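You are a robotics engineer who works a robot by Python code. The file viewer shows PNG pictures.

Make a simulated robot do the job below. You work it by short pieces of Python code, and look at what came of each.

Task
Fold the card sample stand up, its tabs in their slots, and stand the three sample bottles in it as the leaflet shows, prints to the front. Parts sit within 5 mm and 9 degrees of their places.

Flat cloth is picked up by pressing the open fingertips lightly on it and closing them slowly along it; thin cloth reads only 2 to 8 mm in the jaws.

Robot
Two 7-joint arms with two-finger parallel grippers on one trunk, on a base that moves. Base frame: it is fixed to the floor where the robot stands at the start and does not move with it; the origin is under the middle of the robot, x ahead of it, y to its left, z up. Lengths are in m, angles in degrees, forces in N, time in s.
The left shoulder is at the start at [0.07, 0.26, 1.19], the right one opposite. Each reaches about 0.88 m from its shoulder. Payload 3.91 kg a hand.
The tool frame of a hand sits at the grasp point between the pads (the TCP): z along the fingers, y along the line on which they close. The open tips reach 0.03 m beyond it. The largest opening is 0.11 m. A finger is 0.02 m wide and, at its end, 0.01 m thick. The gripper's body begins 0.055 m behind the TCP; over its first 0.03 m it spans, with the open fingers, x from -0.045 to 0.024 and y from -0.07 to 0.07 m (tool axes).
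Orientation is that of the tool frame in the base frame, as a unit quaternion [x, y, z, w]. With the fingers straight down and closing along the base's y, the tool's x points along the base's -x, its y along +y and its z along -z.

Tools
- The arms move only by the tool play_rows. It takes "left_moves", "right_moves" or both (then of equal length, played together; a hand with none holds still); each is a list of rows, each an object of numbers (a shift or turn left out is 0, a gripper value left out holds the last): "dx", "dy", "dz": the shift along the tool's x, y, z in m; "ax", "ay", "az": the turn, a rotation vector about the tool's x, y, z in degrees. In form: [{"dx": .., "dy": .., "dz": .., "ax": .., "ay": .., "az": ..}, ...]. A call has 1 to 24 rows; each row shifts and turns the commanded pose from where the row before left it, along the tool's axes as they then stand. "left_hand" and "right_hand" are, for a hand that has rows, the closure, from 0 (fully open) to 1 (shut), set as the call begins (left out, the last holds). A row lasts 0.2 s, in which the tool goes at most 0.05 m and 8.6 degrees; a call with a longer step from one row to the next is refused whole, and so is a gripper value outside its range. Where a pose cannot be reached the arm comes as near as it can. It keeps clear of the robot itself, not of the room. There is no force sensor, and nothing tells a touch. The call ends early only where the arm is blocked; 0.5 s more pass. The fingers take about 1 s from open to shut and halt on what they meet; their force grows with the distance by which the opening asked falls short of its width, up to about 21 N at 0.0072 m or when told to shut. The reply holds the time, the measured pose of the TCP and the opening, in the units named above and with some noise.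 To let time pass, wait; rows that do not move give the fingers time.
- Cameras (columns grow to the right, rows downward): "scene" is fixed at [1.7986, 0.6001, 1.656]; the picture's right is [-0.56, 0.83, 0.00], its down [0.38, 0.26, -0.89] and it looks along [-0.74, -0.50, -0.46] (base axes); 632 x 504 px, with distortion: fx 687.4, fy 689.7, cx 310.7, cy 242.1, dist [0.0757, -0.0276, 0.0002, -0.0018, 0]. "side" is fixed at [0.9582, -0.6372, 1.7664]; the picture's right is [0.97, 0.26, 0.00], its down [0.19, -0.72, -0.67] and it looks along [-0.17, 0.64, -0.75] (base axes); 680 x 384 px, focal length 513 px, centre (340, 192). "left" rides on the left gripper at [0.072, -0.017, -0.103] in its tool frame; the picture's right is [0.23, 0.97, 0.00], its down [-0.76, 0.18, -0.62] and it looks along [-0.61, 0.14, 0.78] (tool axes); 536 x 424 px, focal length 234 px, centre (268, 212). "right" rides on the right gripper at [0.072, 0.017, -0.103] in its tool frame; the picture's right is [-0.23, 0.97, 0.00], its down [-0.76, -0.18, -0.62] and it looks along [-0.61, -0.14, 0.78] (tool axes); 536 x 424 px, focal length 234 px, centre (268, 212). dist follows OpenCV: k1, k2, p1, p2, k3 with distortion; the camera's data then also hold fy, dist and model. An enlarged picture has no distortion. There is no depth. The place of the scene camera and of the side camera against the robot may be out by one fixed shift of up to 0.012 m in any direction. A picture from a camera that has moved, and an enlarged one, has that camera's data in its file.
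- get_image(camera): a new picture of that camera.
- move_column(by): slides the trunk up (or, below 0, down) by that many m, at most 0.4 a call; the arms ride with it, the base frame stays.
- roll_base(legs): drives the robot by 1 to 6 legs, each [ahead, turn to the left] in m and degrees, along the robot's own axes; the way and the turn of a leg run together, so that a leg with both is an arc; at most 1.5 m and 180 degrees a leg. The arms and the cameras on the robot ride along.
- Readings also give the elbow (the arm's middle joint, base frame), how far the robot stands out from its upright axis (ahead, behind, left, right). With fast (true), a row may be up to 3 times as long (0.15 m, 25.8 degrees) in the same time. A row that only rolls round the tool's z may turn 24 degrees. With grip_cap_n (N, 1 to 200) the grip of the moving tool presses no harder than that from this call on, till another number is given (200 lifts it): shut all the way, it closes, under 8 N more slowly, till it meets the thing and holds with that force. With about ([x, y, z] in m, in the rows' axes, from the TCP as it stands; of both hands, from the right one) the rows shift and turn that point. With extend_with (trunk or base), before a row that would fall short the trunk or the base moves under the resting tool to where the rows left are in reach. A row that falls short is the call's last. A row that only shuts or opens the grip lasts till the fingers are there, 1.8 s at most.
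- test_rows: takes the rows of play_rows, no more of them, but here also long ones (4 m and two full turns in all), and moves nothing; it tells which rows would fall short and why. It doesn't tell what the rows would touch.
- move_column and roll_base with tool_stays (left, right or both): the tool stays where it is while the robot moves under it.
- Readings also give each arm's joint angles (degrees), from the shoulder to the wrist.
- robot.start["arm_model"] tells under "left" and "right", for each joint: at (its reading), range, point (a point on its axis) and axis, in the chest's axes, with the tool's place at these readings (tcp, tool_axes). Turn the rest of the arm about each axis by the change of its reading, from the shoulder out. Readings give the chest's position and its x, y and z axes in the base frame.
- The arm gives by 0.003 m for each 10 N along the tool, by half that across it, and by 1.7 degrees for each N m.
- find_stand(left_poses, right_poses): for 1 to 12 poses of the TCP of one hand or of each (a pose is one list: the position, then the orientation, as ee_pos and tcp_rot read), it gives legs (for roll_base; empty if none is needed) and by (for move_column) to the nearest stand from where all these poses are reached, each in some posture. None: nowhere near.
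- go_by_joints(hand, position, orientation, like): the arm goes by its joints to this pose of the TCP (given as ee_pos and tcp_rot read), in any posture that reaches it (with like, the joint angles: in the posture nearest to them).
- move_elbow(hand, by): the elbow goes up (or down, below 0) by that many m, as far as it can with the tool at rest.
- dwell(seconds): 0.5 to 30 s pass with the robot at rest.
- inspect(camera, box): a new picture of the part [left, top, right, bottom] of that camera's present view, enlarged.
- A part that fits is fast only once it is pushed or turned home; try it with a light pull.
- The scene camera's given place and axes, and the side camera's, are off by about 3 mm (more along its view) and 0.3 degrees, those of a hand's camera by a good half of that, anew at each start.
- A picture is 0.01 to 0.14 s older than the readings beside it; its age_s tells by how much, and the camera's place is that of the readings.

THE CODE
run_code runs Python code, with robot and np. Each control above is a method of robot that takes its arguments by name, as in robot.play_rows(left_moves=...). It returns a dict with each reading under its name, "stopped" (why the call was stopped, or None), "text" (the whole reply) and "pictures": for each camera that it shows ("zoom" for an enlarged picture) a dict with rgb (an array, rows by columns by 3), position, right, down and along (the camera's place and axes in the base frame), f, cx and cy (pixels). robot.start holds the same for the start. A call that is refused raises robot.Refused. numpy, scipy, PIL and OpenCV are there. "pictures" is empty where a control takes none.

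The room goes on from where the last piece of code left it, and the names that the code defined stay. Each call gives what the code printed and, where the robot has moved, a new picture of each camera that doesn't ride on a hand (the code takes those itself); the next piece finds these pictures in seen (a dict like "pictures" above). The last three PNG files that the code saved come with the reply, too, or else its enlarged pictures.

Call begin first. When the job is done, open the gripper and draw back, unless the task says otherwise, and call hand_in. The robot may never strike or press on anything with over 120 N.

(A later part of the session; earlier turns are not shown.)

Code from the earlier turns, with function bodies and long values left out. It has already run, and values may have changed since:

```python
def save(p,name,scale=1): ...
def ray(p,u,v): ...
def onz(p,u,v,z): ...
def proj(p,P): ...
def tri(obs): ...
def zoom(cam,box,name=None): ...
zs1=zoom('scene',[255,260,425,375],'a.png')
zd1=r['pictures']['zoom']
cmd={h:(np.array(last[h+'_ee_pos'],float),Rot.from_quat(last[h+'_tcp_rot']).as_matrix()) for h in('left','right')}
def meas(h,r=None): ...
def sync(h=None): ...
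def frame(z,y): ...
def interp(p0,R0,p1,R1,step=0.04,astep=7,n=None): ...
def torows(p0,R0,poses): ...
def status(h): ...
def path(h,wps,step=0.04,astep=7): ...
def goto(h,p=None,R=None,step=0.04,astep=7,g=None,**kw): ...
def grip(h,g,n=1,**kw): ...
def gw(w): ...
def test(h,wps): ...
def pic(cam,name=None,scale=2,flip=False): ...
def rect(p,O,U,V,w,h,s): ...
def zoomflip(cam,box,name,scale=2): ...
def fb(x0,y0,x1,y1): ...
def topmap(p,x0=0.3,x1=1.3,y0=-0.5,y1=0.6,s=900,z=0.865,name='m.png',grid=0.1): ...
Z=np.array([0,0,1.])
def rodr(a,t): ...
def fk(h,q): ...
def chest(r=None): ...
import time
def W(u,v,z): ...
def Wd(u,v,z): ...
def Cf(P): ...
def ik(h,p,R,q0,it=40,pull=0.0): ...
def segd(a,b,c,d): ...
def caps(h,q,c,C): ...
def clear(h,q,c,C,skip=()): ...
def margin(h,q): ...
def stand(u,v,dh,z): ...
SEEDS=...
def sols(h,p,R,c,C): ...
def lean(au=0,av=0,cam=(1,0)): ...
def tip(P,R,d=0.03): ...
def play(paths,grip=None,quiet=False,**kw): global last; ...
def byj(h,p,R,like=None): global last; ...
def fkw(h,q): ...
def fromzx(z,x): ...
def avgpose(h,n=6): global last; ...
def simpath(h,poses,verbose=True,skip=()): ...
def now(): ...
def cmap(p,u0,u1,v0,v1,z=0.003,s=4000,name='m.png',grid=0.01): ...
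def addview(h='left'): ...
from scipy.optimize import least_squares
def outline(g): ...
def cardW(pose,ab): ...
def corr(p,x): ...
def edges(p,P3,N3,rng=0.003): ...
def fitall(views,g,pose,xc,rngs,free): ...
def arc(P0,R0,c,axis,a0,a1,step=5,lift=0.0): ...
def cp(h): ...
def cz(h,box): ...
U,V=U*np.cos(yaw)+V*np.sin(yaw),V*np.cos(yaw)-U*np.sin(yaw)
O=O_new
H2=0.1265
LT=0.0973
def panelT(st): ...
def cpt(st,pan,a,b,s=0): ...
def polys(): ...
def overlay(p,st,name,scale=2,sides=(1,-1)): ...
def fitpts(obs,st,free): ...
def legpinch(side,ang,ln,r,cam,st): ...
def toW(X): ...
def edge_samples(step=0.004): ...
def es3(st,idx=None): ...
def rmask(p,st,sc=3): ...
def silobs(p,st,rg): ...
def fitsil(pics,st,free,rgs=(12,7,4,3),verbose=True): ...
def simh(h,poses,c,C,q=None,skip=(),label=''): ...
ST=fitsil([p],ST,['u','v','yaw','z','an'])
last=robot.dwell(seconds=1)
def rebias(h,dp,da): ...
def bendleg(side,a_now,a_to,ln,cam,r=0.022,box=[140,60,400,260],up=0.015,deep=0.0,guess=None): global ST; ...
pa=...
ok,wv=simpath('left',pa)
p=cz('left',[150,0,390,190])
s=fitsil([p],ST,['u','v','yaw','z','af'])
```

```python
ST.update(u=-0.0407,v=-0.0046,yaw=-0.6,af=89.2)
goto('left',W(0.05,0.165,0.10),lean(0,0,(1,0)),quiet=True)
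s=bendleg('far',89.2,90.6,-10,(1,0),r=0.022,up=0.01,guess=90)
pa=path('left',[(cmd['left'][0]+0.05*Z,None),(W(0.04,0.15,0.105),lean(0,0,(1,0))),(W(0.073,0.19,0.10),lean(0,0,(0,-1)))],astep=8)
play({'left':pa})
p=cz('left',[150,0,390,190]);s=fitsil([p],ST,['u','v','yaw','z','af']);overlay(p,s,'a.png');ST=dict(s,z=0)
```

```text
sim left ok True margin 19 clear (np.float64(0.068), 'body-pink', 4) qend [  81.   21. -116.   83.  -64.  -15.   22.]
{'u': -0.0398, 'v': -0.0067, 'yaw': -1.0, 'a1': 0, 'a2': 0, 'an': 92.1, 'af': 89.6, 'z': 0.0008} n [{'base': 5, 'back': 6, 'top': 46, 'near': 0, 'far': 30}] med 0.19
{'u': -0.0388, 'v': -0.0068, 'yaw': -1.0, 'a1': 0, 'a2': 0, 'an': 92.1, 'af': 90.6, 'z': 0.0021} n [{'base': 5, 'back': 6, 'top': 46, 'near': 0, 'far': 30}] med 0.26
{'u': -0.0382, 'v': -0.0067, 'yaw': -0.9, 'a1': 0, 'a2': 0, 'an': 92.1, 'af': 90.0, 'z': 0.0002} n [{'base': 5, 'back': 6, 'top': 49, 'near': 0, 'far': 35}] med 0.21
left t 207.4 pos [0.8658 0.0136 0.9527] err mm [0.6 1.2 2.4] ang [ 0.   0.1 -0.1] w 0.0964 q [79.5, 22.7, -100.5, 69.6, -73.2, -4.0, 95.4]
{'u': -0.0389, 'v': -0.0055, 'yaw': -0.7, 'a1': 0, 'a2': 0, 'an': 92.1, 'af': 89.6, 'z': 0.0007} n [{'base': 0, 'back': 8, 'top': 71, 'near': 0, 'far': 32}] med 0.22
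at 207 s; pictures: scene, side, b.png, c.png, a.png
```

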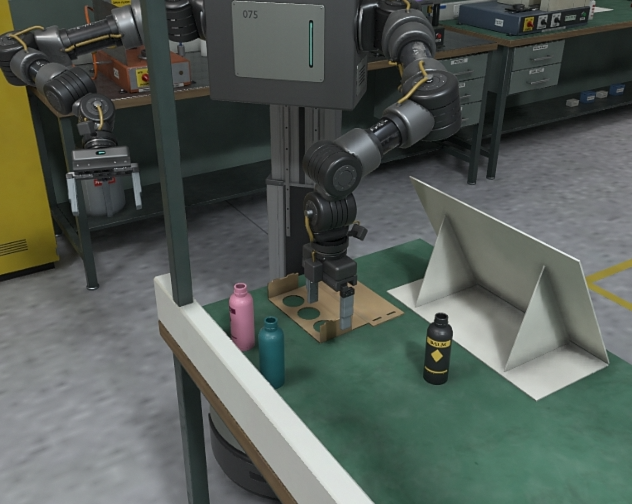

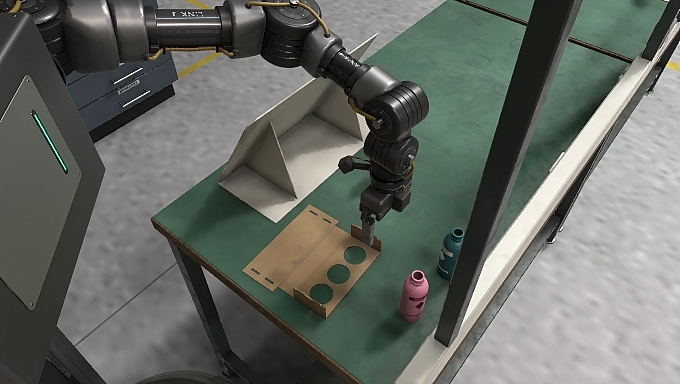

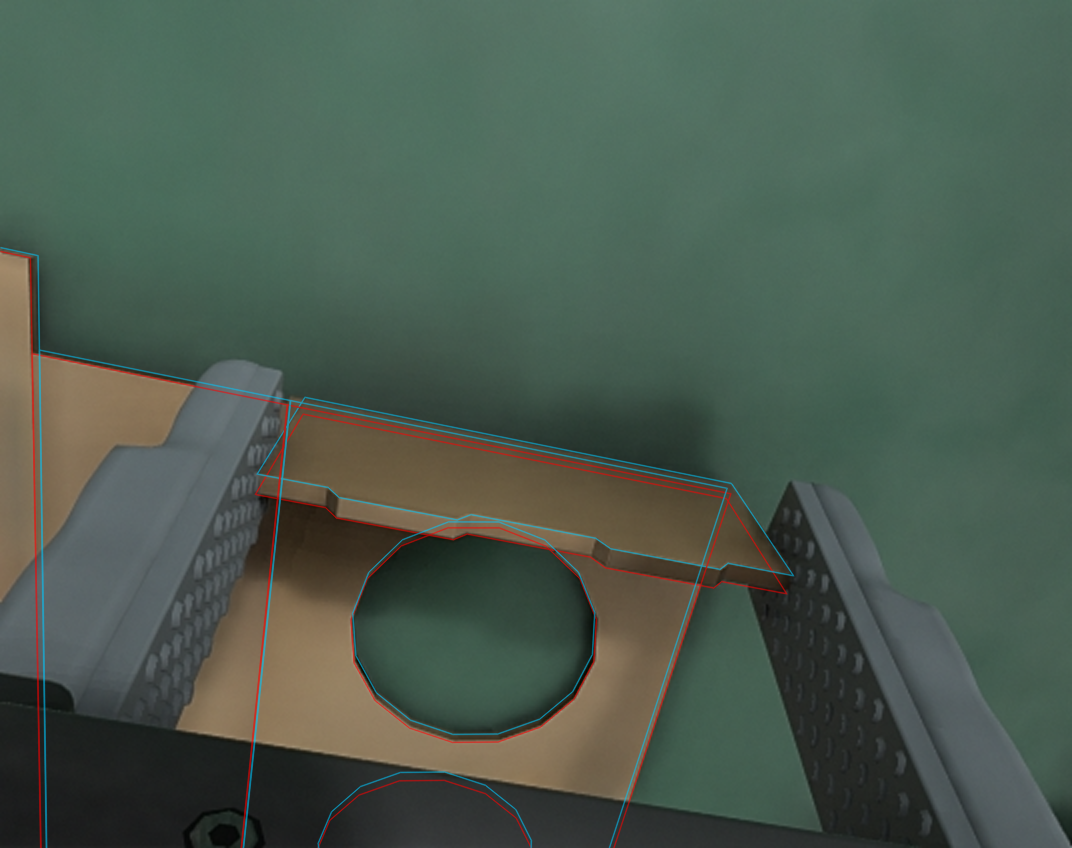

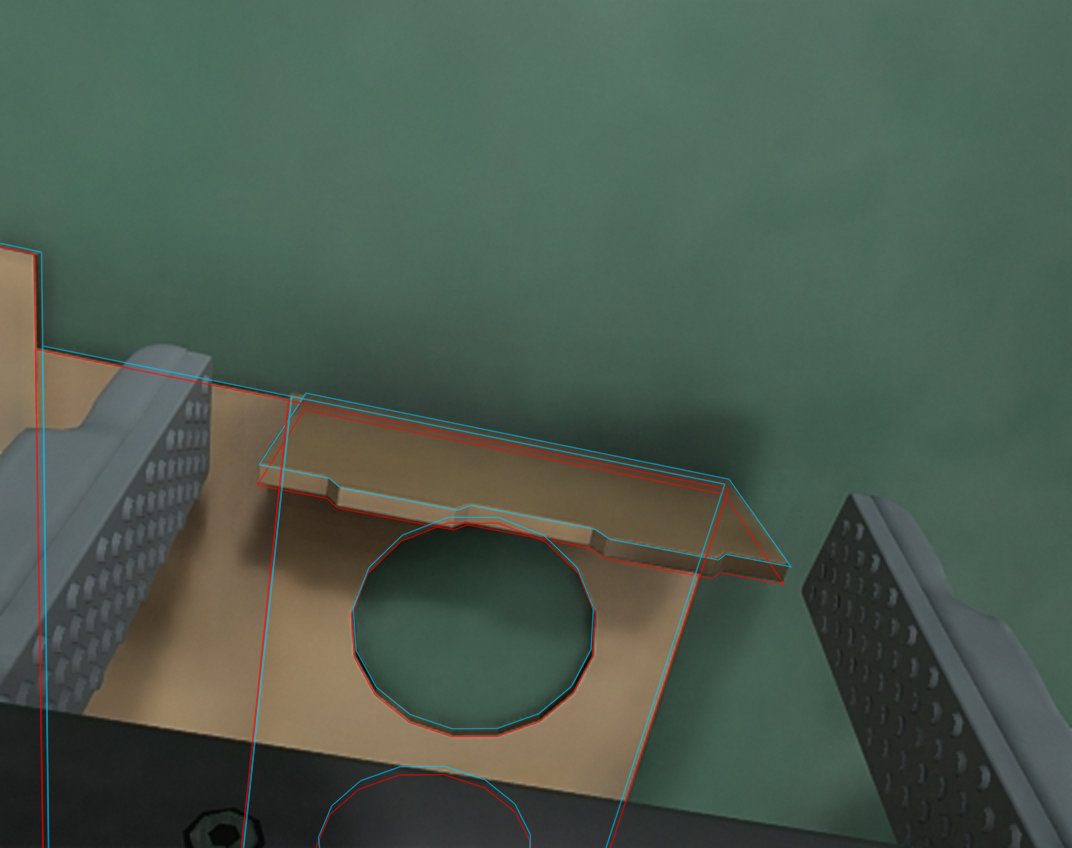

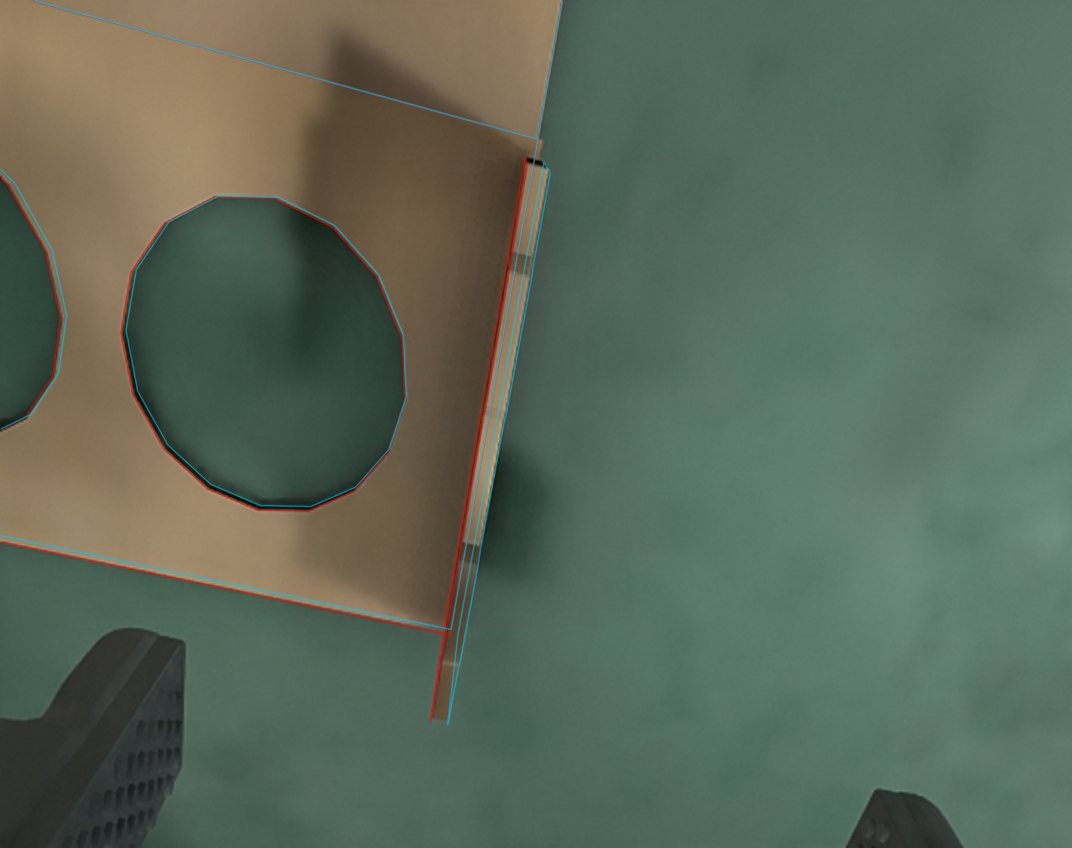

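```python
def leggrasp(st,b,r,lam):
    """TCP pose for a face grasp on the near leg: tip centre at b from crease 2, r from the top panel; lam = lean toward the front once the stand is closed"""
    s=dict(st,an=90);T=panelT(s)['top'];eb=Wd(*T[:3,1]);er=Wd(*T[:3,2])
    P=W(*(T@np.array([-LT,H2+b,r,1]))[:3]);l=np.radians(lam)
    z=-eb*np.sin(l)+er*np.cos(l);x=-(eb*np.cos(l)+er*np.sin(l))
    R=fromzx(z,x);return tip(P,R),R
def foldpath(st,gr,seq,step=4,lift=0.0):
    out=[];a=np.array([st['a1'],st['a2']],float)
    for t in seq:
        t=np.array(t,float);n=max(1,int(np.ceil(max(abs((t-a).sum()),np.abs(t-a).max())/step)))
        for i in range(1,n+1):
            x=a+(t-a)*i/n;P,R=leggrasp(dict(st,a1=x[0],a2=x[1]),*gr);out.append((P+lift*Z,R))
        a=t
    return out
gr=(0.04,0.011,155)
P1,R1=leggrasp(ST,*gr);print(Cf(P1),Cf(O+R1[:,2]),Cf(O+R1[:,0]),Cf(P1+R1@np.array([0.01,0,0.03])))
pa=path('left',[(W(0.0,0.15,0.13),lean(0,0,(1,0))),(W(-0.12,0.17,0.12),lean(0,0,(0,1))),(P1-0.06*R1[:,2],R1),(P1,R1)],astep=8)
simpath('left',pa)
for e in(30,60,80,95): simpath('left',pa+foldpath(ST,gr,[(0,e)]))
```

```text
[-0.1338  0.1749  0.0397] [-0.0055 -0.4226 -0.9063] [ 0.0118  0.9062 -0.4226] [-0.1339  0.1713  0.0083]
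sim left ok True margin 8 clear (np.float64(0.039), 'cam-post', 27) qend [  79.   -9. -128.   67.  -73.   19.  -54.]
sim left ok True margin 8 clear (np.float64(0.039), 'cam-post', 27) qend [  80.   14. -117.  107.  -61.  -21.  -41.]
sim left ok True margin 8 clear (np.float64(-0.038), 'fore-lecttop', 44) qend [  59.   39. -108.  124.  -20.  -55.  -88.]
sim left ok True margin 8 clear (np.float64(-0.038), 'fore-lecttop', 44) qend [  33.   48. -102.  122.   31.  -37. -142.]
sim left ok True margin 8 clear (np.float64(-0.036), 'fore-lectside', 45) qend [  22.   47. -100.  114.   43.  -14. -149.]
at 207 s; pictures: none, as the robot has not moved
```

```python
def stand2(u,v,dh,z):
    c=W(u,v,0);c[2]=z;a=np.arctan2(U[1],U[0])+np.radians(dh);return c,rodr(Z,a)
traj3=[leggrasp(ST,*gr)]+foldpath(ST,gr,[(0,95)],step=10)
gr4=(0.059,0.030,57)
s4=dict(ST,a1=45,a2=58)
traj4=[leggrasp(s4,*gr4)]+foldpath(s4,gr4,[(90,90)],step=10)
Rh=lean(-55,0,(1,0));Ph=tip(cpt(ST,'base',-0.106,0.065,1)+0.008*Z,Rh)
def evalt(h,traj,c,C,seeds=None):
    best=None
    for s in (seeds or SEEDS[:2]):
        q,ok=ik(h,C.T@(traj[0][0]-c),C.T@traj[0][1],s,pull=0.15,it=25)
        if not ok: continue
        mm=999;w=(9,'')
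        for p,R in traj:
            q,ok=ik(h,C.T@(p-c),C.T@R,q,pull=0.02,it=12)
            if not ok: mm=-1;break
            mm=min(mm,margin(h,q));w=min(w,clear(h,q,c,C))
        if mm>0 and (best is None or w[0]>best[1][0]): best=(round(mm),(round(float(w[0]),3),w[1]))
        if best: break
    return best
t0=time.time();res=[]
for u in(-0.49,-0.57):
  for v in(-0.15,-0.05,0.05,0.15,0.25):
    for dh in(-50,-35,-20,-5,10):
      for z in(1.3,1.42):
        c,C=stand2(u,v,dh,z)
        a=evalt('left',traj3,c,C,[SEEDS[1]])
        if a is None or a[1][0]<0.015: continue
        b=evalt('left',traj4,c,C,[SEEDS[1]]);d=evalt('right',[(Ph,Rh)],c,C,SEEDS)
        print((u,v,dh,z),a,b,d)
print(time.time()-t0)
```

```text
(-0.49, 0.15, -20, 1.42) (9, (0.019, 'fore-lecttop')) (11, (0.032, 'fore-lecttop')) (5, (0.24, 'cam-lectside'))
(-0.49, 0.25, -50, 1.42) (9, (0.02, 'fore-post')) (3, (0.058, 'fore-lecttop')) None
(-0.49, 0.25, -35, 1.42) (10, (0.028, 'fore-post')) (6, (0.048, 'fore-lecttop')) None
(-0.49, 0.25, -20, 1.3) (1, (0.023, 'fore-lecttop')) None None
(-0.49, 0.25, -20, 1.42) (10, (0.036, 'fore-post')) (9, (0.049, 'wrist-lecttop')) None
(-0.49, 0.25, -5, 1.3) (10, (0.041, 'fore-lecttop')) (5, (0.055, 'wrist-lecttop')) None
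(-0.49, 0.25, -5, 1.42) (8, (0.042, 'fore-post')) (11, (0.053, 'wrist-lecttop')) None
(-0.57, 0.05, -35, 1.42) (12, (0.02, 'fore-lecttop')) (13, (0.035, 'fore-lecttop')) (6, (0.24, 'cam-lectside'))
(-0.57, 0.05, -20, 1.3) (3, (0.027, 'fore-lecttop')) (13, (0.047, 'wrist-lecttop')) (15, (0.113, 'upper-post'))
(-0.57, 0.15, -50, 1.42) (13, (0.031, 'fore-lecttop')) (10, (0.048, 'wrist-lecttop')) None
(-0.57, 0.15, -35, 1.3) (7, (0.023, 'fore-lecttop')) None None
(-0.57, 0.15, -35, 1.42) (13, (0.034, 'fore-lecttop')) (11, (0.045, 'wrist-lecttop')) None
(-0.57, 0.15, -20, 1.3) (11, (0.035, 'fore-lecttop')) (11, (0.053, 'wrist-lecttop')) (2, (0.123, 'upper-post'))
(-0.57, 0.15, -20, 1.42) (11, (0.043, 'fore-lecttop')) (13, (0.05, 'wrist-lecttop')) (2, (0.24, 'cam-lectside'))
(-0.57, 0.15, -5, 1.3) (1, (0.047, 'cam-pink')) (13, (0.061, 'wrist-lectside')) (10, (0.112, 'upper-post'))
(-0.57, 0.25, -50, 1.42) (4, (0.029, 'fore-post')) (2, (0.061, 'wrist-lecttop')) None
(-0.57, 0.25, -35, 1.3) (4, (0.041, 'fore-post')) None None
(-0.57, 0.25, -35, 1.42) (12, (0.036, 'fore-post')) (9, (0.058, 'wrist-lecttop')) None
(-0.57, 0.25, -20, 1.3) (11, (0.048, 'cam-pink')) (8, (0.06, 'wrist-lecttop')) None
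(-0.57, 0.25, -20, 1.42) (12, (0.042, 'fore-post')) (11, (0.058, 'wrist-lecttop')) None
(-0.57, 0.25, -5, 1.3) (10, (0.048, 'cam-pink')) (12, (0.063, 'wrist-lecttop')) None
(-0.57, 0.25, -5, 1.42) (11, (0.047, 'fore-post')) (13, (0.062, 'wrist-lecttop')) None
7.600952386856079
at 207 s; pictures: none, as the robot has not moved
```

```python
def holdpose(st,el=10,az=0,a=-0.1065,b=0.068):
    d=rodr(-Z,np.radians(st['yaw']))@Wd(np.cos(np.radians(az)),-np.sin(np.radians(az)),0)
    R=fromzx(d*np.cos(np.radians(el))-Z*np.sin(np.radians(el)),Z)
    Pc=cpt(st,'base',a,b,1)
    return Pc-R@np.array([-0.01,0,0.03]),R
for u in(-0.55,-0.6,-0.65):
  for v in(0.03,0.1):
    for dh in(-25,-15,-5):
      for z in(1.3,1.36):
        c,C=stand2(u,v,dh,z)
        a=evalt('left',traj3,c,C,[SEEDS[1]])
        if a is None or a[1][0]<0.025: continue
        b=evalt('left',traj4,c,C,[SEEDS[1]]);o=[]
        for az in(0,20):
            S=sols('right',*holdpose(ST,10,az),c,C);o.append(np.round(max(S,key=lambda q:margin('right',q))).astype(int).tolist() if S else None)
        print((u,v,dh,z),a,b,o)
```

```text
(-0.55, 0.1, -15, 1.3) (4, (0.029, 'fore-lecttop')) (13, (0.05, 'wrist-lecttop')) [[53, -22, -133, 86, -42, -113, -16], [20, 4, -104, 92, 64, -24, -166]]
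(-0.55, 0.1, -15, 1.36) (3, (0.031, 'fore-lecttop')) (13, (0.048, 'wrist-lecttop')) [[9, -11, -101, 60, 78, -18, -158], [18, 2, -106, 77, 62, -17, -154]]
(-0.6, 0.03, -25, 1.3) (7, (0.032, 'fore-lecttop')) (13, (0.05, 'wrist-lecttop')) [[21, -5, -103, 79, 70, -28, -163], [32, 6, -107, 89, 50, -25, -149]]
(-0.6, 0.03, -25, 1.36) (5, (0.034, 'fore-lecttop')) (13, (0.05, 'wrist-lectside')) [[19, -8, -105, 63, 67, -23, -149], [29, 3, -109, 74, 49, -16, -141]]
(-0.6, 0.1, -25, 1.3) (11, (0.035, 'fore-lecttop')) (12, (0.054, 'wrist-lecttop')) [[17, -16, -104, 66, 70, -26, -161], [28, -3, -106, 81, 50, -25, -152]]
(-0.6, 0.1, -25, 1.36) (11, (0.038, 'fore-lecttop')) (13, (0.05, 'wrist-lecttop')) [[15, -19, -105, 48, 66, -20, -147], [24, -5, -106, 66, 48, -15, -145]]
(-0.6, 0.1, -15, 1.3) (5, (0.045, 'fore-lectside')) (13, (0.058, 'wrist-lectside')) [[17, -11, -101, 71, 79, -28, -166], [27, 2, -105, 86, 60, -27, -156]]
(-0.6, 0.1, -15, 1.36) (3, (0.048, 'cam-pink')) (13, (0.056, 'wrist-lecttop')) [[16, -14, -104, 53, 74, -25, -149], [23, 0, -104, 72, 56, -18, -148]]
(-0.65, 0.03, -25, 1.3) (6, (0.045, 'fore-lectside')) (12, (0.058, 'wrist-lectside')) [[28, -9, -105, 70, 66, -33, -151], [35, 3, -103, 81, 42, -23, -142]]
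(-0.65, 0.03, -25, 1.36) (1, (0.048, 'cam-pink')) (13, (0.058, 'wrist-lectside')) [[24, -12, -107, 53, 61, -25, -139], [30, 0, -103, 66, 42, -13, -137]]
(-0.65, 0.1, -25, 1.3) (10, (0.048, 'cam-pink')) (12, (0.06, 'wrist-lectside')) [[24, -19, -106, 57, 65, -31, -150], [34, -7, -108, 73, 46, -26, -141]]
(-0.65, 0.1, -25, 1.36) (11, (0.048, 'cam-pink')) (13, (0.058, 'wrist-lecttop')) [None, [26, -10, -101, 57, 42, -12, -141]]
(-0.65, 0.1, -15, 1.3) (3, (0.048, 'cam-pink')) (13, (0.062, 'wrist-lectside')) [[26, -14, -105, 63, 75, -36, -154], [33, 0, -106, 79, 55, -30, -146]]
at 207 s; pictures: none, as the robot has not moved
```

```python
c,C=chest();cb=c*np.array([1,1,0])
PL=cb+C@np.array([0.40,0.20,0]);PL[2]=1.08;RL=lean(0,0,(0.3,1))
pa=path('left',[(W(0.04,0.15,0.2),lean(0,0,(1,0))),(PL,RL)],astep=8);print(Cf(PL))
okl,wv=simpath('left',pa)
PR=cb+C@np.array([0.38,-0.2,0]);PR[2]=1.0;RR=C@fromzx([0.4,0.5,-0.7],[0,0,1])
pb=path('right',[(PR,RR)]);okr,wv2=simpath('right',pb);print(Cf(PR))
if okl and wv[0]>0.03: play({'left':pa})
if okr and wv2[0]>0.03: play({'right':pb})
now();print(last['stands out'])
```

```text
[-0.073   0.0685  0.2297]
sim left ok True margin 11 clear (np.float64(0.082), 'body-lecttop', 21) qend [ 105.   29. -115.  131.  -68.   -2.  -16.]
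sim right ok True margin 8 clear (np.float64(0.23), 'cam-post', 0) qend [  49.   63.  -87.  136.  -25.  -37. -106.]
[-0.3847  0.3199  0.1497]
left t 212.3 pos [ 0.6978 -0.0746  1.0823] err mm [0.4 2.1 2.3] ang [ 0.   0.  -0.3] w 0.0964 q [104.0, 29.6, -113.3, 130.6, -69.7, -1.1, -17.1]
right t 213.7 pos [ 0.8132 -0.4593  0.9983] err mm [ 1.1  1.1 -1.7] ang [ 0.1  0.3 -0.2] w 0.1097 q [49.6, 62.4, -86.3, 135.9, -26.1, -36.8, -104.8]
left clear (np.float64(0.081031370171116), 'body-lecttop') elbow [ 0.0945 -0.0776  0.5811]
right clear (np.float64(0.26293029918600563), 'cam-post') elbow [-0.7718  0.4608  0.3836]
[0.5, 0.284, 0.496, 0.647]
at 214 s; pictures: scene, side
```

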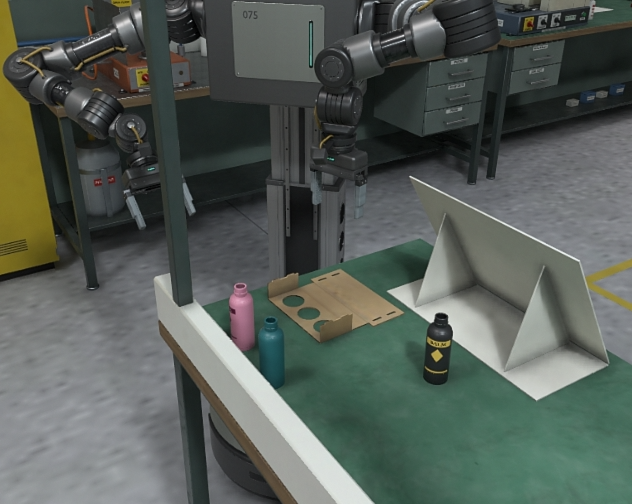

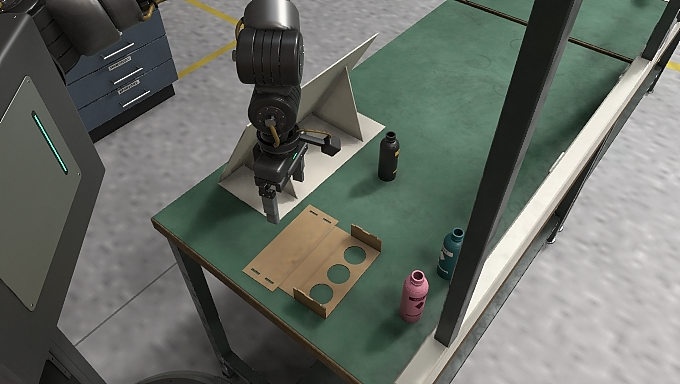

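```python
def wrap(a): return (a+180)%360-180
def basepose():
    x,y,hd=last['robot x, y, heading'];return np.array([x,y,0.]),hd
HU=np.degrees(np.arctan2(U[1],U[0]))
def roll(legs):
    global last
    last=robot.roll_base(legs=[[float(a),float(b)] for a,b in legs]);sync()
    b,hd=basepose();print('base',Cf(b)[:2],round(wrap(hd-HU),1),'stopped',last['stopped'])
roll([[-0.25,0]])
b,hd=basepose();T=W(-0.60,0.06,0);a=np.degrees(np.arctan2(T[1]-b[1],T[0]-b[0]));d=np.hypot(*(T-b)[:2])
roll([[0,wrap(a-hd)],[d,0]]);now()
b,hd=basepose();roll([[0,wrap(HU-23-hd)]]);now()
last=robot.move_column(by=-0.04);sync();print(last['chest position']);now()
```

```text
base [-0.6568 -0.2896] -48.3 stopped None
base [-0.6091  0.0167] -80.4 stopped stopped in leg 2: the robot was blocked (the scanner: something stands in an arm's way); the commanded pose is now the measured one
left clear (np.float64(-0.015331039583827866), 'upper-post') elbow [-0.1231  0.3476  0.5803]
right clear (np.float64(0.6202777117505469), 'cam-post') elbow [-1.142   0.3322  0.3812]
base [-0.6065  0.0164] -22.9 stopped None
left clear (np.float64(0.08882203275929892), 'body-lecttop') elbow [-0.0695 -0.2155  0.5793]
right clear (np.float64(0.19537456149266047), 'cam-post') elbow [-0.6298  0.6403  0.3795]
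[0.4456, -0.5523, 1.3205]
left clear (np.float64(0.07671865165414257), 'body-lecttop') elbow [-0.0678 -0.2153  0.5395]
right clear (np.float64(0.19531622876150118), 'cam-post') elbow [-0.6285  0.6365  0.3369]
at 228 s; pictures: scene, side
```

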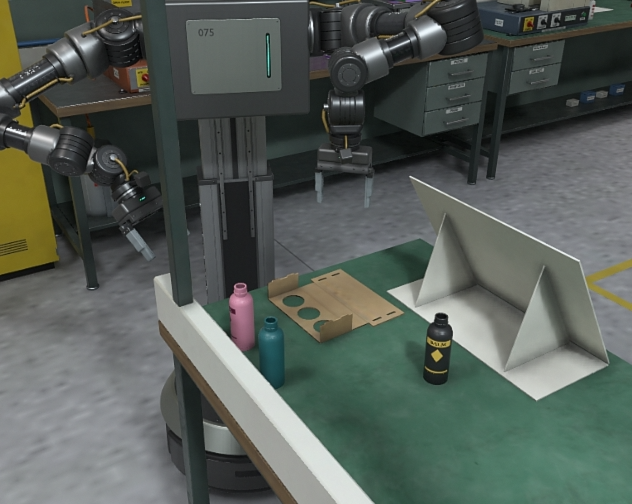

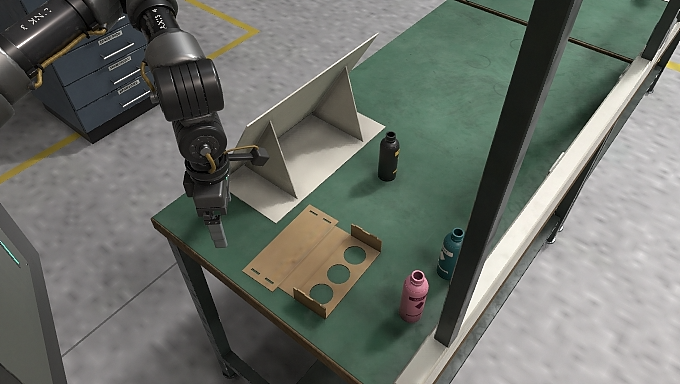

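```python
c,C=chest()
S2=dict(ST,u=ST['u']-0.02)
gr=(0.04,0.011,158)
P1,R1=leggrasp(ST,*gr)
pa=path('left',[(W(-0.14,0.15,0.13),lean(0,0,(0,1))),(P1-0.05*R1[:,2],R1),(P1,R1)],astep=8)
simpath('left',pa)
pb=interp(P1,R1,*leggrasp(S2,*gr),step=0.005)
for e in(30,60,95): simpath('left',pa+pb+foldpath(S2,gr,[(0,e)]))
print(test('left',[pa[-1]]+pb[-1:]+foldpath(S2,gr,[(0,95)],step=8)))
s4=dict(S2,a1=45,a2=58);traj4=[leggrasp(s4,*gr4)]+foldpath(s4,gr4,[(90,90)],step=10)
print(evalt('left',traj4,c,C,[SEEDS[1]]))
for az in(0,10,20): print(np.round(sols('right',*holdpose(S2,12,az),c,C)))
```

```text
sim left ok True margin 2 clear (np.float64(0.049), 'cam-pink', 9) qend [  84.  -19. -132.   55.  -75.   21.  -82.]
sim left ok True margin 2 clear (np.float64(0.049), 'cam-pink', 9) qend [  84.   11. -114.   99.  -59.  -12.  -71.]
sim left ok True margin 2 clear (np.float64(0.046), 'fore-lecttop', 28) qend [  68.   37. -104.  114.  -29.  -25. -101.]
sim left ok True margin 2 clear (np.float64(0.047), 'fore-lecttop', 28) qend [  41.   48.  -95.  104.   10.    6. -134.]
every row is in reach
(13, (0.065, 'fore-lecttop'))
[[  24.   -3. -109.   79.   75.  -32. -159.]
 [  20.   -2. -102.   80.   71.  -28. -162.]
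 [  -8.   -8.  -55.   87.   33.   -5.  170.]]
[[  24.    5. -104.   86.   60.  -27. -157.]
 [  25.    5. -105.   86.   61.  -27. -156.]]
[[  26.   11.  -99.   91.   45.  -22. -153.]
 [  40.    6. -124.   88.   62.  -32. -140.]
 [  30.   10. -107.   90.   50.  -24. -149.]
 [  18.   11.  -86.   92.   36.  -18. -160.]]
at 228 s; pictures: scene, side
```

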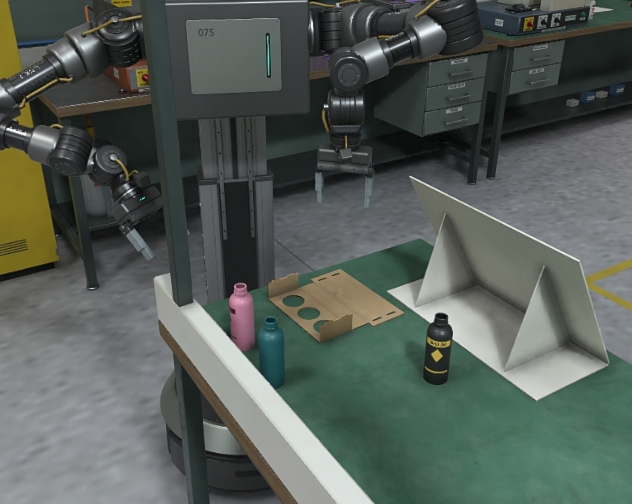

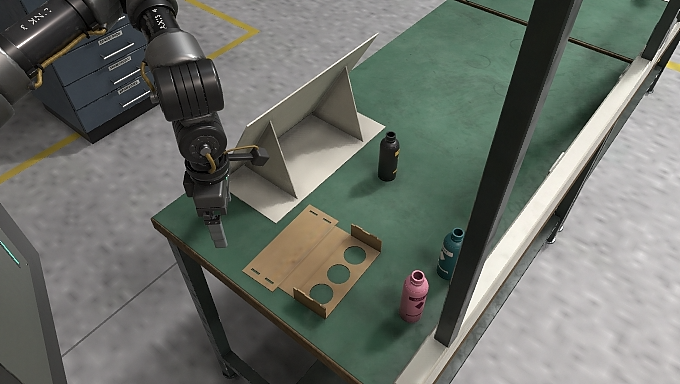

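```python
gr=(0.043,0.011,160)
pa=path('left',[(W(-0.14,0.13,0.12),lean(0,0,(0,1)))],astep=8)
simpath('left',pa);play({'left':pa},grip={'left':gw(0.03)})
p=cz('left',[110,0,420,245]);s=fitsil([p],ST,['u','v','yaw','z','an']);overlay(p,s,'a.png')
```

```text
sim left ok True margin 15 clear (np.float64(0.074), 'body-lecttop', 0) qend [  95.    8. -116.  100.  -64.    0.  -66.]
left t 229.8 pos [ 0.7277 -0.1608  0.968 ] err mm [-1.3  1.2 -2.3] ang [-0.2  0.2 -0.1] w 0.0401 q [94.8, 8.4, -116.1, 100.7, -64.1, 0.3, -65.9]
{'u': -0.0382, 'v': -0.0059, 'yaw': -1.1, 'a1': 0, 'a2': 0, 'an': 91.3, 'af': 89.6, 'z': 0.0005} n [{'base': 93, 'back': 12, 'top': 122, 'near': 30, 'far': 0}] med 0.39
at 230 s; pictures: scene, side, a.png
```

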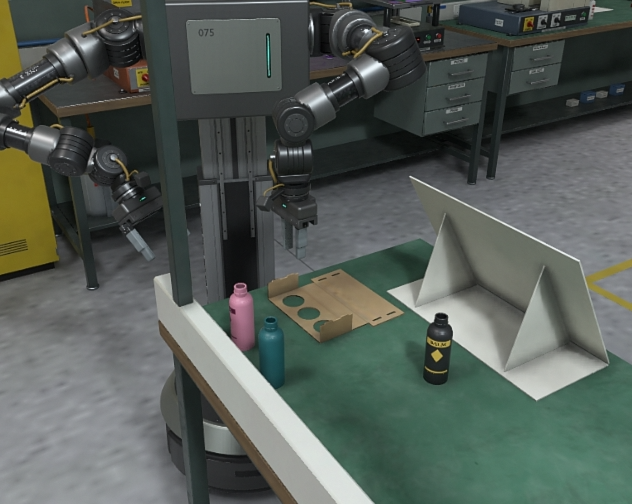

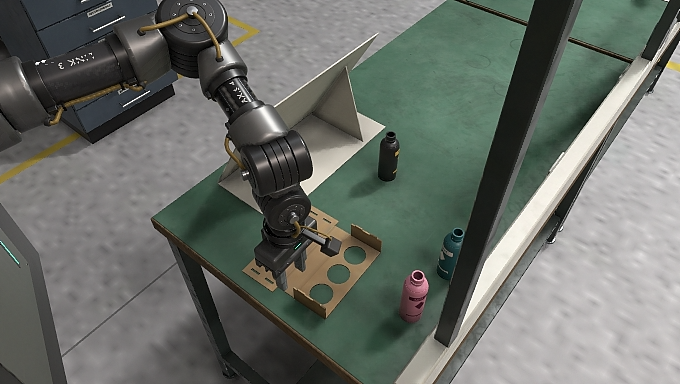

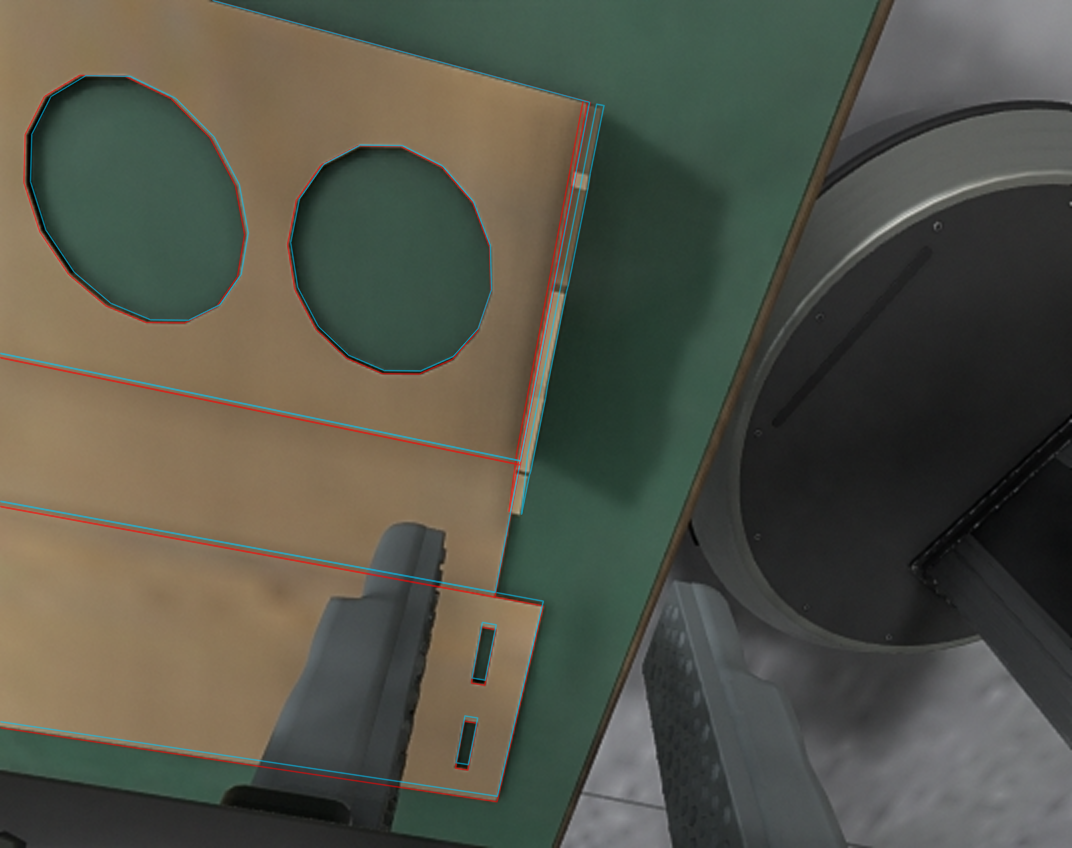

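```python
ST=dict(s,z=0);rebias('left',(-0.8,0.8,-1.6),(-0.15,0.15,0))
P1,R1=leggrasp(ST,*gr)
pa=path('left',[(P1-0.045*R1[:,2],R1),(P1,R1)],astep=6,step=0.015)
simpath('left',pa);assert play({'left':pa})
p=cz('left',[140,40,400,240]);s=fitsil([p],ST,['u','v','yaw','z']);overlay(p,s,'a.png')
grip('left',1.0,n=3,grip_cap_n=200)
p=cz('left',[140,40,400,240]);s=fitsil([p],s,['u','v','yaw','z']);overlay(p,s,'b.png')
```

```text
sim left ok True margin 4 clear (np.float64(0.047), 'cam-pink', 6) qend [  84.  -17. -130.   56.  -75.   19.  -81.]
left t 231.9 pos [ 0.7739 -0.1723  0.8925] err mm [-0.5 -0.4  1.5] ang [ 0.2 -0.2  0.1] w 0.0303 q [84.8, -17.3, -130.4, 58.5, -73.6, 19.1, -79.3]
{'u': -0.0361, 'v': -0.0078, 'yaw': -1.1, 'a1': 0, 'a2': 0, 'an': 91.3, 'af': 89.6, 'z': 0.0006} n [{'base': 21, 'back': 0, 'top': 45, 'near': 16, 'far': 0}] med 0.36
left t 233.1 pos [ 0.7743 -0.172   0.8924] err mm [-0.1 -0.1  1.4] ang [ 0.3 -0.3  0. ] w 0.0024 q [84.8, -17.3, -130.5, 58.3, -73.6, 19.2, -79.4]
{'u': -0.0339, 'v': -0.0065, 'yaw': -0.7, 'a1': 0, 'a2': 0, 'an': 91.3, 'af': 89.6, 'z': 0.0015} n [{'base': 0, 'back': 0, 'top': 58, 'near': 3, 'far': 0}] med 0.51
at 233 s; pictures: scene, side, a.png, b.png
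```

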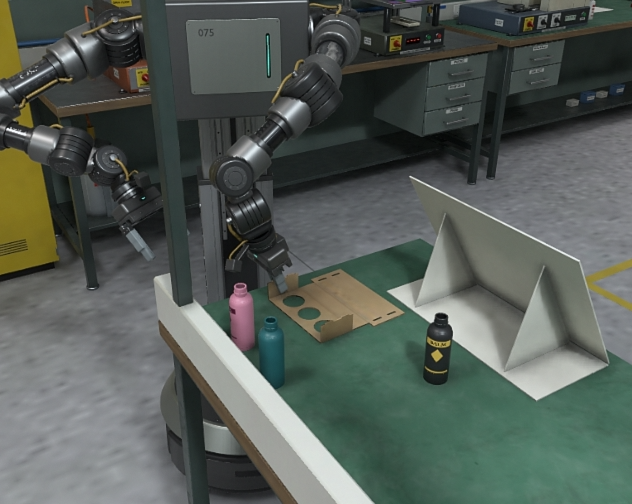

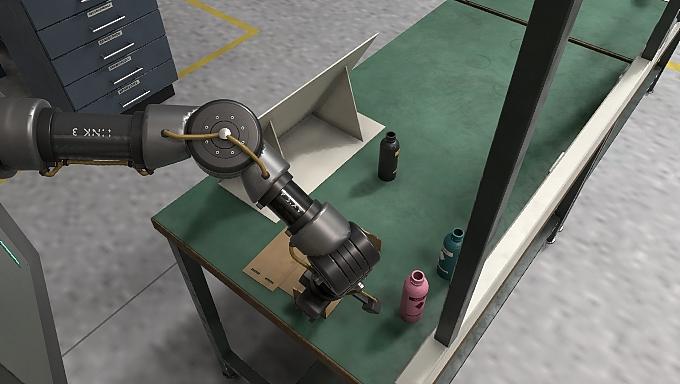

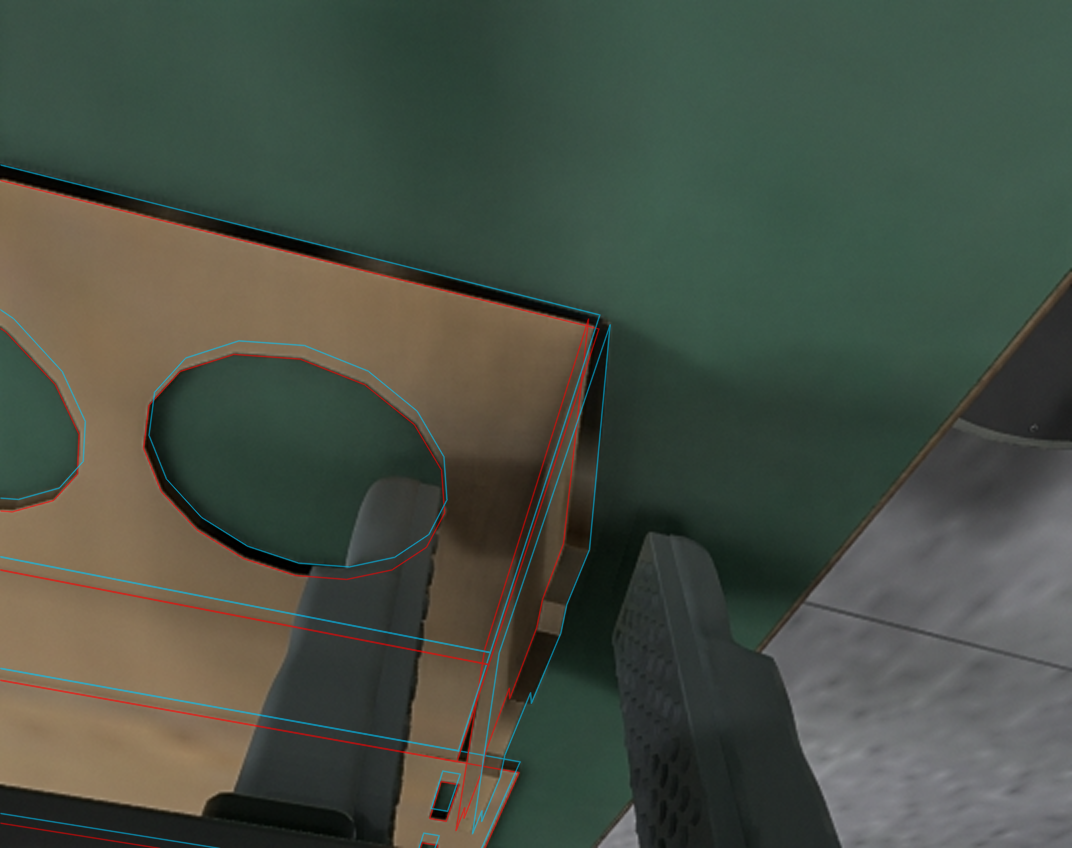

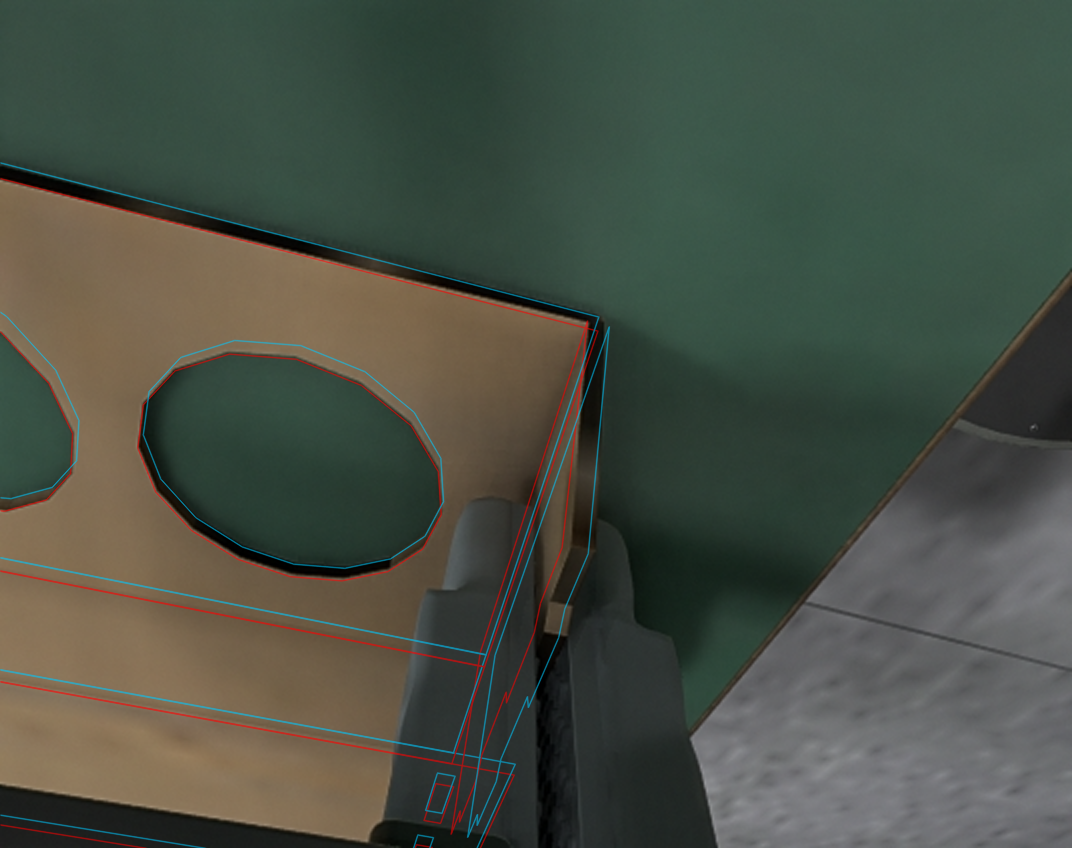

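```python
def topW(st):
    T=panelT(st)['top'];M=np.stack([U,V,Z],1);return O+M@T[:3,3],M@T[:3,:3]
def relgrasp(st,pose):
    t,M=topW(st);return M.T@(pose[0]-t),M.T@pose[1]
def handat(st,rel):
    t,M=topW(st);return t+M@rel[0],M@rel[1]
def fold(st,rel,seq,step=4):
    out=[];a=np.array([st['a1'],st['a2']],float)
    for t in seq:
        t=np.array(t,float);n=max(1,int(np.ceil(max(abs((t-a).sum()),np.abs(t-a).max())/step)))
        for i in range(1,n+1):
            x=a+(t-a)*i/n;out.append(handat(dict(st,a1=x[0],a2=x[1]),rel))
        a=t
    return out
ST.update(u=-0.035,v=-0.0075,yaw=-1.0,z=0.0003,an=90)
rel=relgrasp(ST,(meas('left')[0],cmd['left'][1]))
S2=dict(ST,u=-0.056,z=0.0008)
play({'left':interp(*cmd['left'],*handat(S2,rel),step=0.004)})
pa=fold(S2,rel,[(0,45)]);simpath('left',pa);play({'left':pa});now()
p=cz('left',[140,40,400,240]);s=fitsil([p],dict(S2,a2=45),['u','v','z','a2']);overlay(p,s,'b.png')
zz=zoom('scene',[245,245,415,370],'a.png')
```

```text
left t 234.6 pos [ 0.7677 -0.1929  0.8949] err mm [ 1.4 -1.5  2. ] ang [ 0.2 -0.2  0.1] w 0.0024 q [85.0, -17.0, -128.2, 63.0, -74.2, 17.0, -75.4]
sim left ok True margin 10 clear (np.float64(0.058), 'fore-lecttop', 11) qend [  78.   26. -108.  110.  -45.  -23.  -82.]
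left t 237.5 pos [ 0.7258 -0.1755  0.9238] err mm [ 1.  -0.2  3.8] ang [ 0.3  0.  -0.1] w 0.0024 q [84.3, 23.4, -116.8, 111.2, -39.0, -21.9, -78.8]
left clear (np.float64(0.06705644247136475), 'fore-lecttop') elbow [-0.0686 -0.1732  0.4203]
right clear (np.float64(0.1936123412524552), 'cam-post') elbow [-0.6257  0.6372  0.3373]
{'u': -0.0593, 'v': -0.0083, 'yaw': -1.0, 'a1': 0, 'a2': 43.0, 'an': 90, 'af': 89.6, 'z': 0.0059} n [{'base': 0, 'back': 0, 'top': 50, 'near': 6, 'far': 0}] med 0.28
at 237 s; pictures: scene, side, b.png, a.png
```

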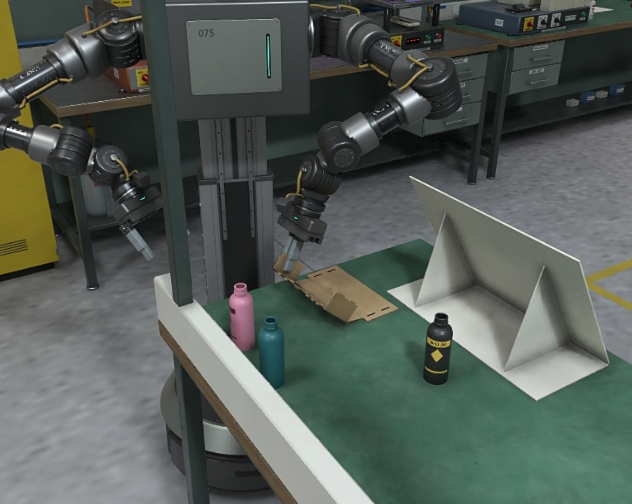

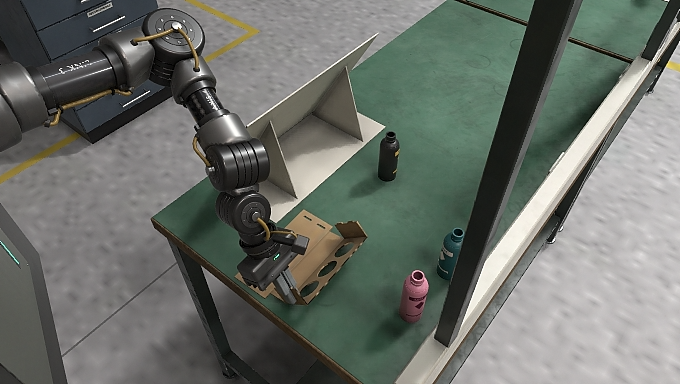

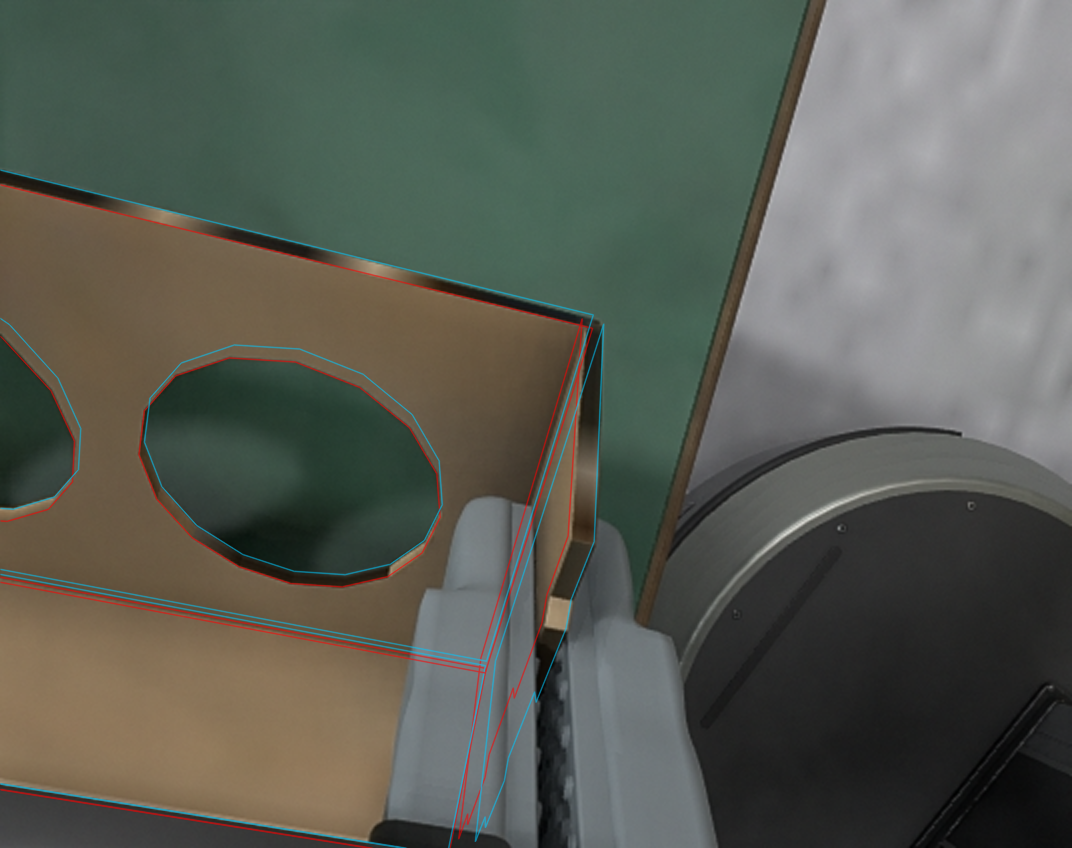

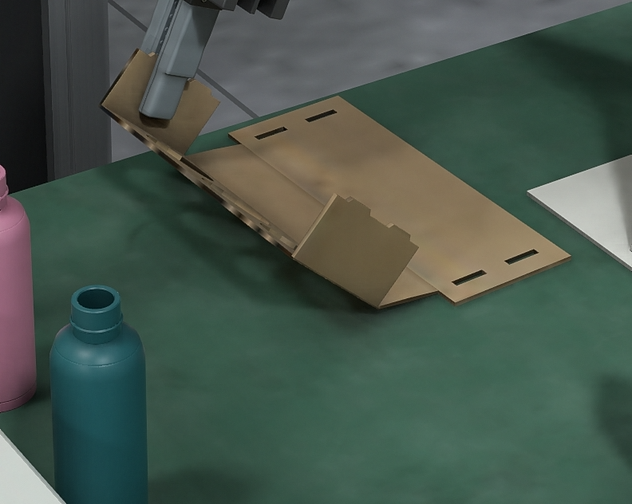

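```python
def shiftcam(p,d):
    q=dict(p);q['position']=np.array(p['position'],float)+d;return q
FLAT=dict(u=0,v=0,yaw=0,a1=0,a2=0,an=0,af=0,z=0)
DS={}
for nm,pz in(('scene',zs1),('side',zd1)):
    d=np.array([0,0,-0.013])
    for rg in(14,9,5,3):
        o=silobs(shiftcam(pz,d),FLAT,rg);i=np.array([a[0] for a in o]);uv=np.array([a[1] for a in o]);nn=np.array([a[2] for a in o]);P=es3(FLAT,i)[0]
        r=least_squares(lambda x:np.r_[np.sum((proj(shiftcam(pz,x),P)-uv)*nn,1),(x-[0,0,-0.012])/0.005],d,x_scale=0.001,loss='cauchy');d=r.x
    print(nm,d,len(o),np.median(np.abs(r.fun)));DS[nm]=d
def fz(cam,box): return shiftcam(zoom(cam,box),DS[cam])
ps=fz('scene',[255,245,415,365]);s=fitsil([ps],dict(S2,a2=43,z=0,a1=3),['u','v','yaw','a1','a2']);overlay(ps,s,'a.png')
rebias('left',(0.8,-0.5,2.0),(0.2,-0.1,0))
S2['z']=-0.0005
pa=fold(dict(S2,a2=45),rel,[(0,80)]);simpath('left',pa);play({'left':pa});now()
p=cz('left',[140,40,400,240]);s=fitsil([p],dict(S2,a2=77,z=0.002),['u','v','z','a2']);overlay(p,s,'b.png')
ps=fz('scene',[255,245,415,365]);s=fitsil([ps],dict(S2,a2=77,z=0,a1=2),['u','v','yaw','a1','a2']);overlay(ps,s,'c.png')
```

```text
scene [ 0.0006  0.0031 -0.0117] 328 0.4421216004423677
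side [-0.0071  0.0018 -0.01  ] 377 0.19117501877019683
{'u': -0.0581, 'v': -0.0072, 'yaw': -0.4, 'a1': 6.7, 'a2': 36.5, 'an': 90, 'af': 89.6, 'z': 0} n [{'base': 104, 'back': 19, 'top': 44, 'near': 3, 'far': 0}] med 0.22
sim left ok True margin 29 clear (np.float64(0.046), 'fore-lecttop', 2) qend [  55.   48. -103.  112.    1.  -11. -126.]
left t 239.8 pos [ 0.687  -0.1612  0.9152] err mm [-0.  -0.6  2.8] ang [-0.  -0.2  0.2] w 0.0024 q [61.5, 46.1, -114.2, 112.5, 8.3, -11.2, -123.3]
left clear (np.float64(0.07606428065745735), 'wrist-lectside') elbow [-0.121  -0.3352  0.32  ]
right clear (np.float64(0.1937022280629469), 'cam-post') elbow [-0.6257  0.6372  0.3373]
{'u': -0.0579, 'v': -0.0072, 'yaw': -1.0, 'a1': 0, 'a2': 77.1, 'an': 90, 'af': 89.6, 'z': 0.0018} n [{'base': 0, 'back': 0, 'top': 57, 'near': 5, 'far': 0}] med 0.61
{'u': -0.058, 'v': -0.0079, 'yaw': -0.5, 'a1': 2.2, 'a2': 74.7, 'an': 90, 'af': 89.6, 'z': 0} n [{'base': 97, 'back': 54, 'top': 54, 'near': 4, 'far': 0}] med 0.16
at 240 s; pictures: scene, side, a.png, b.png, c.png
```

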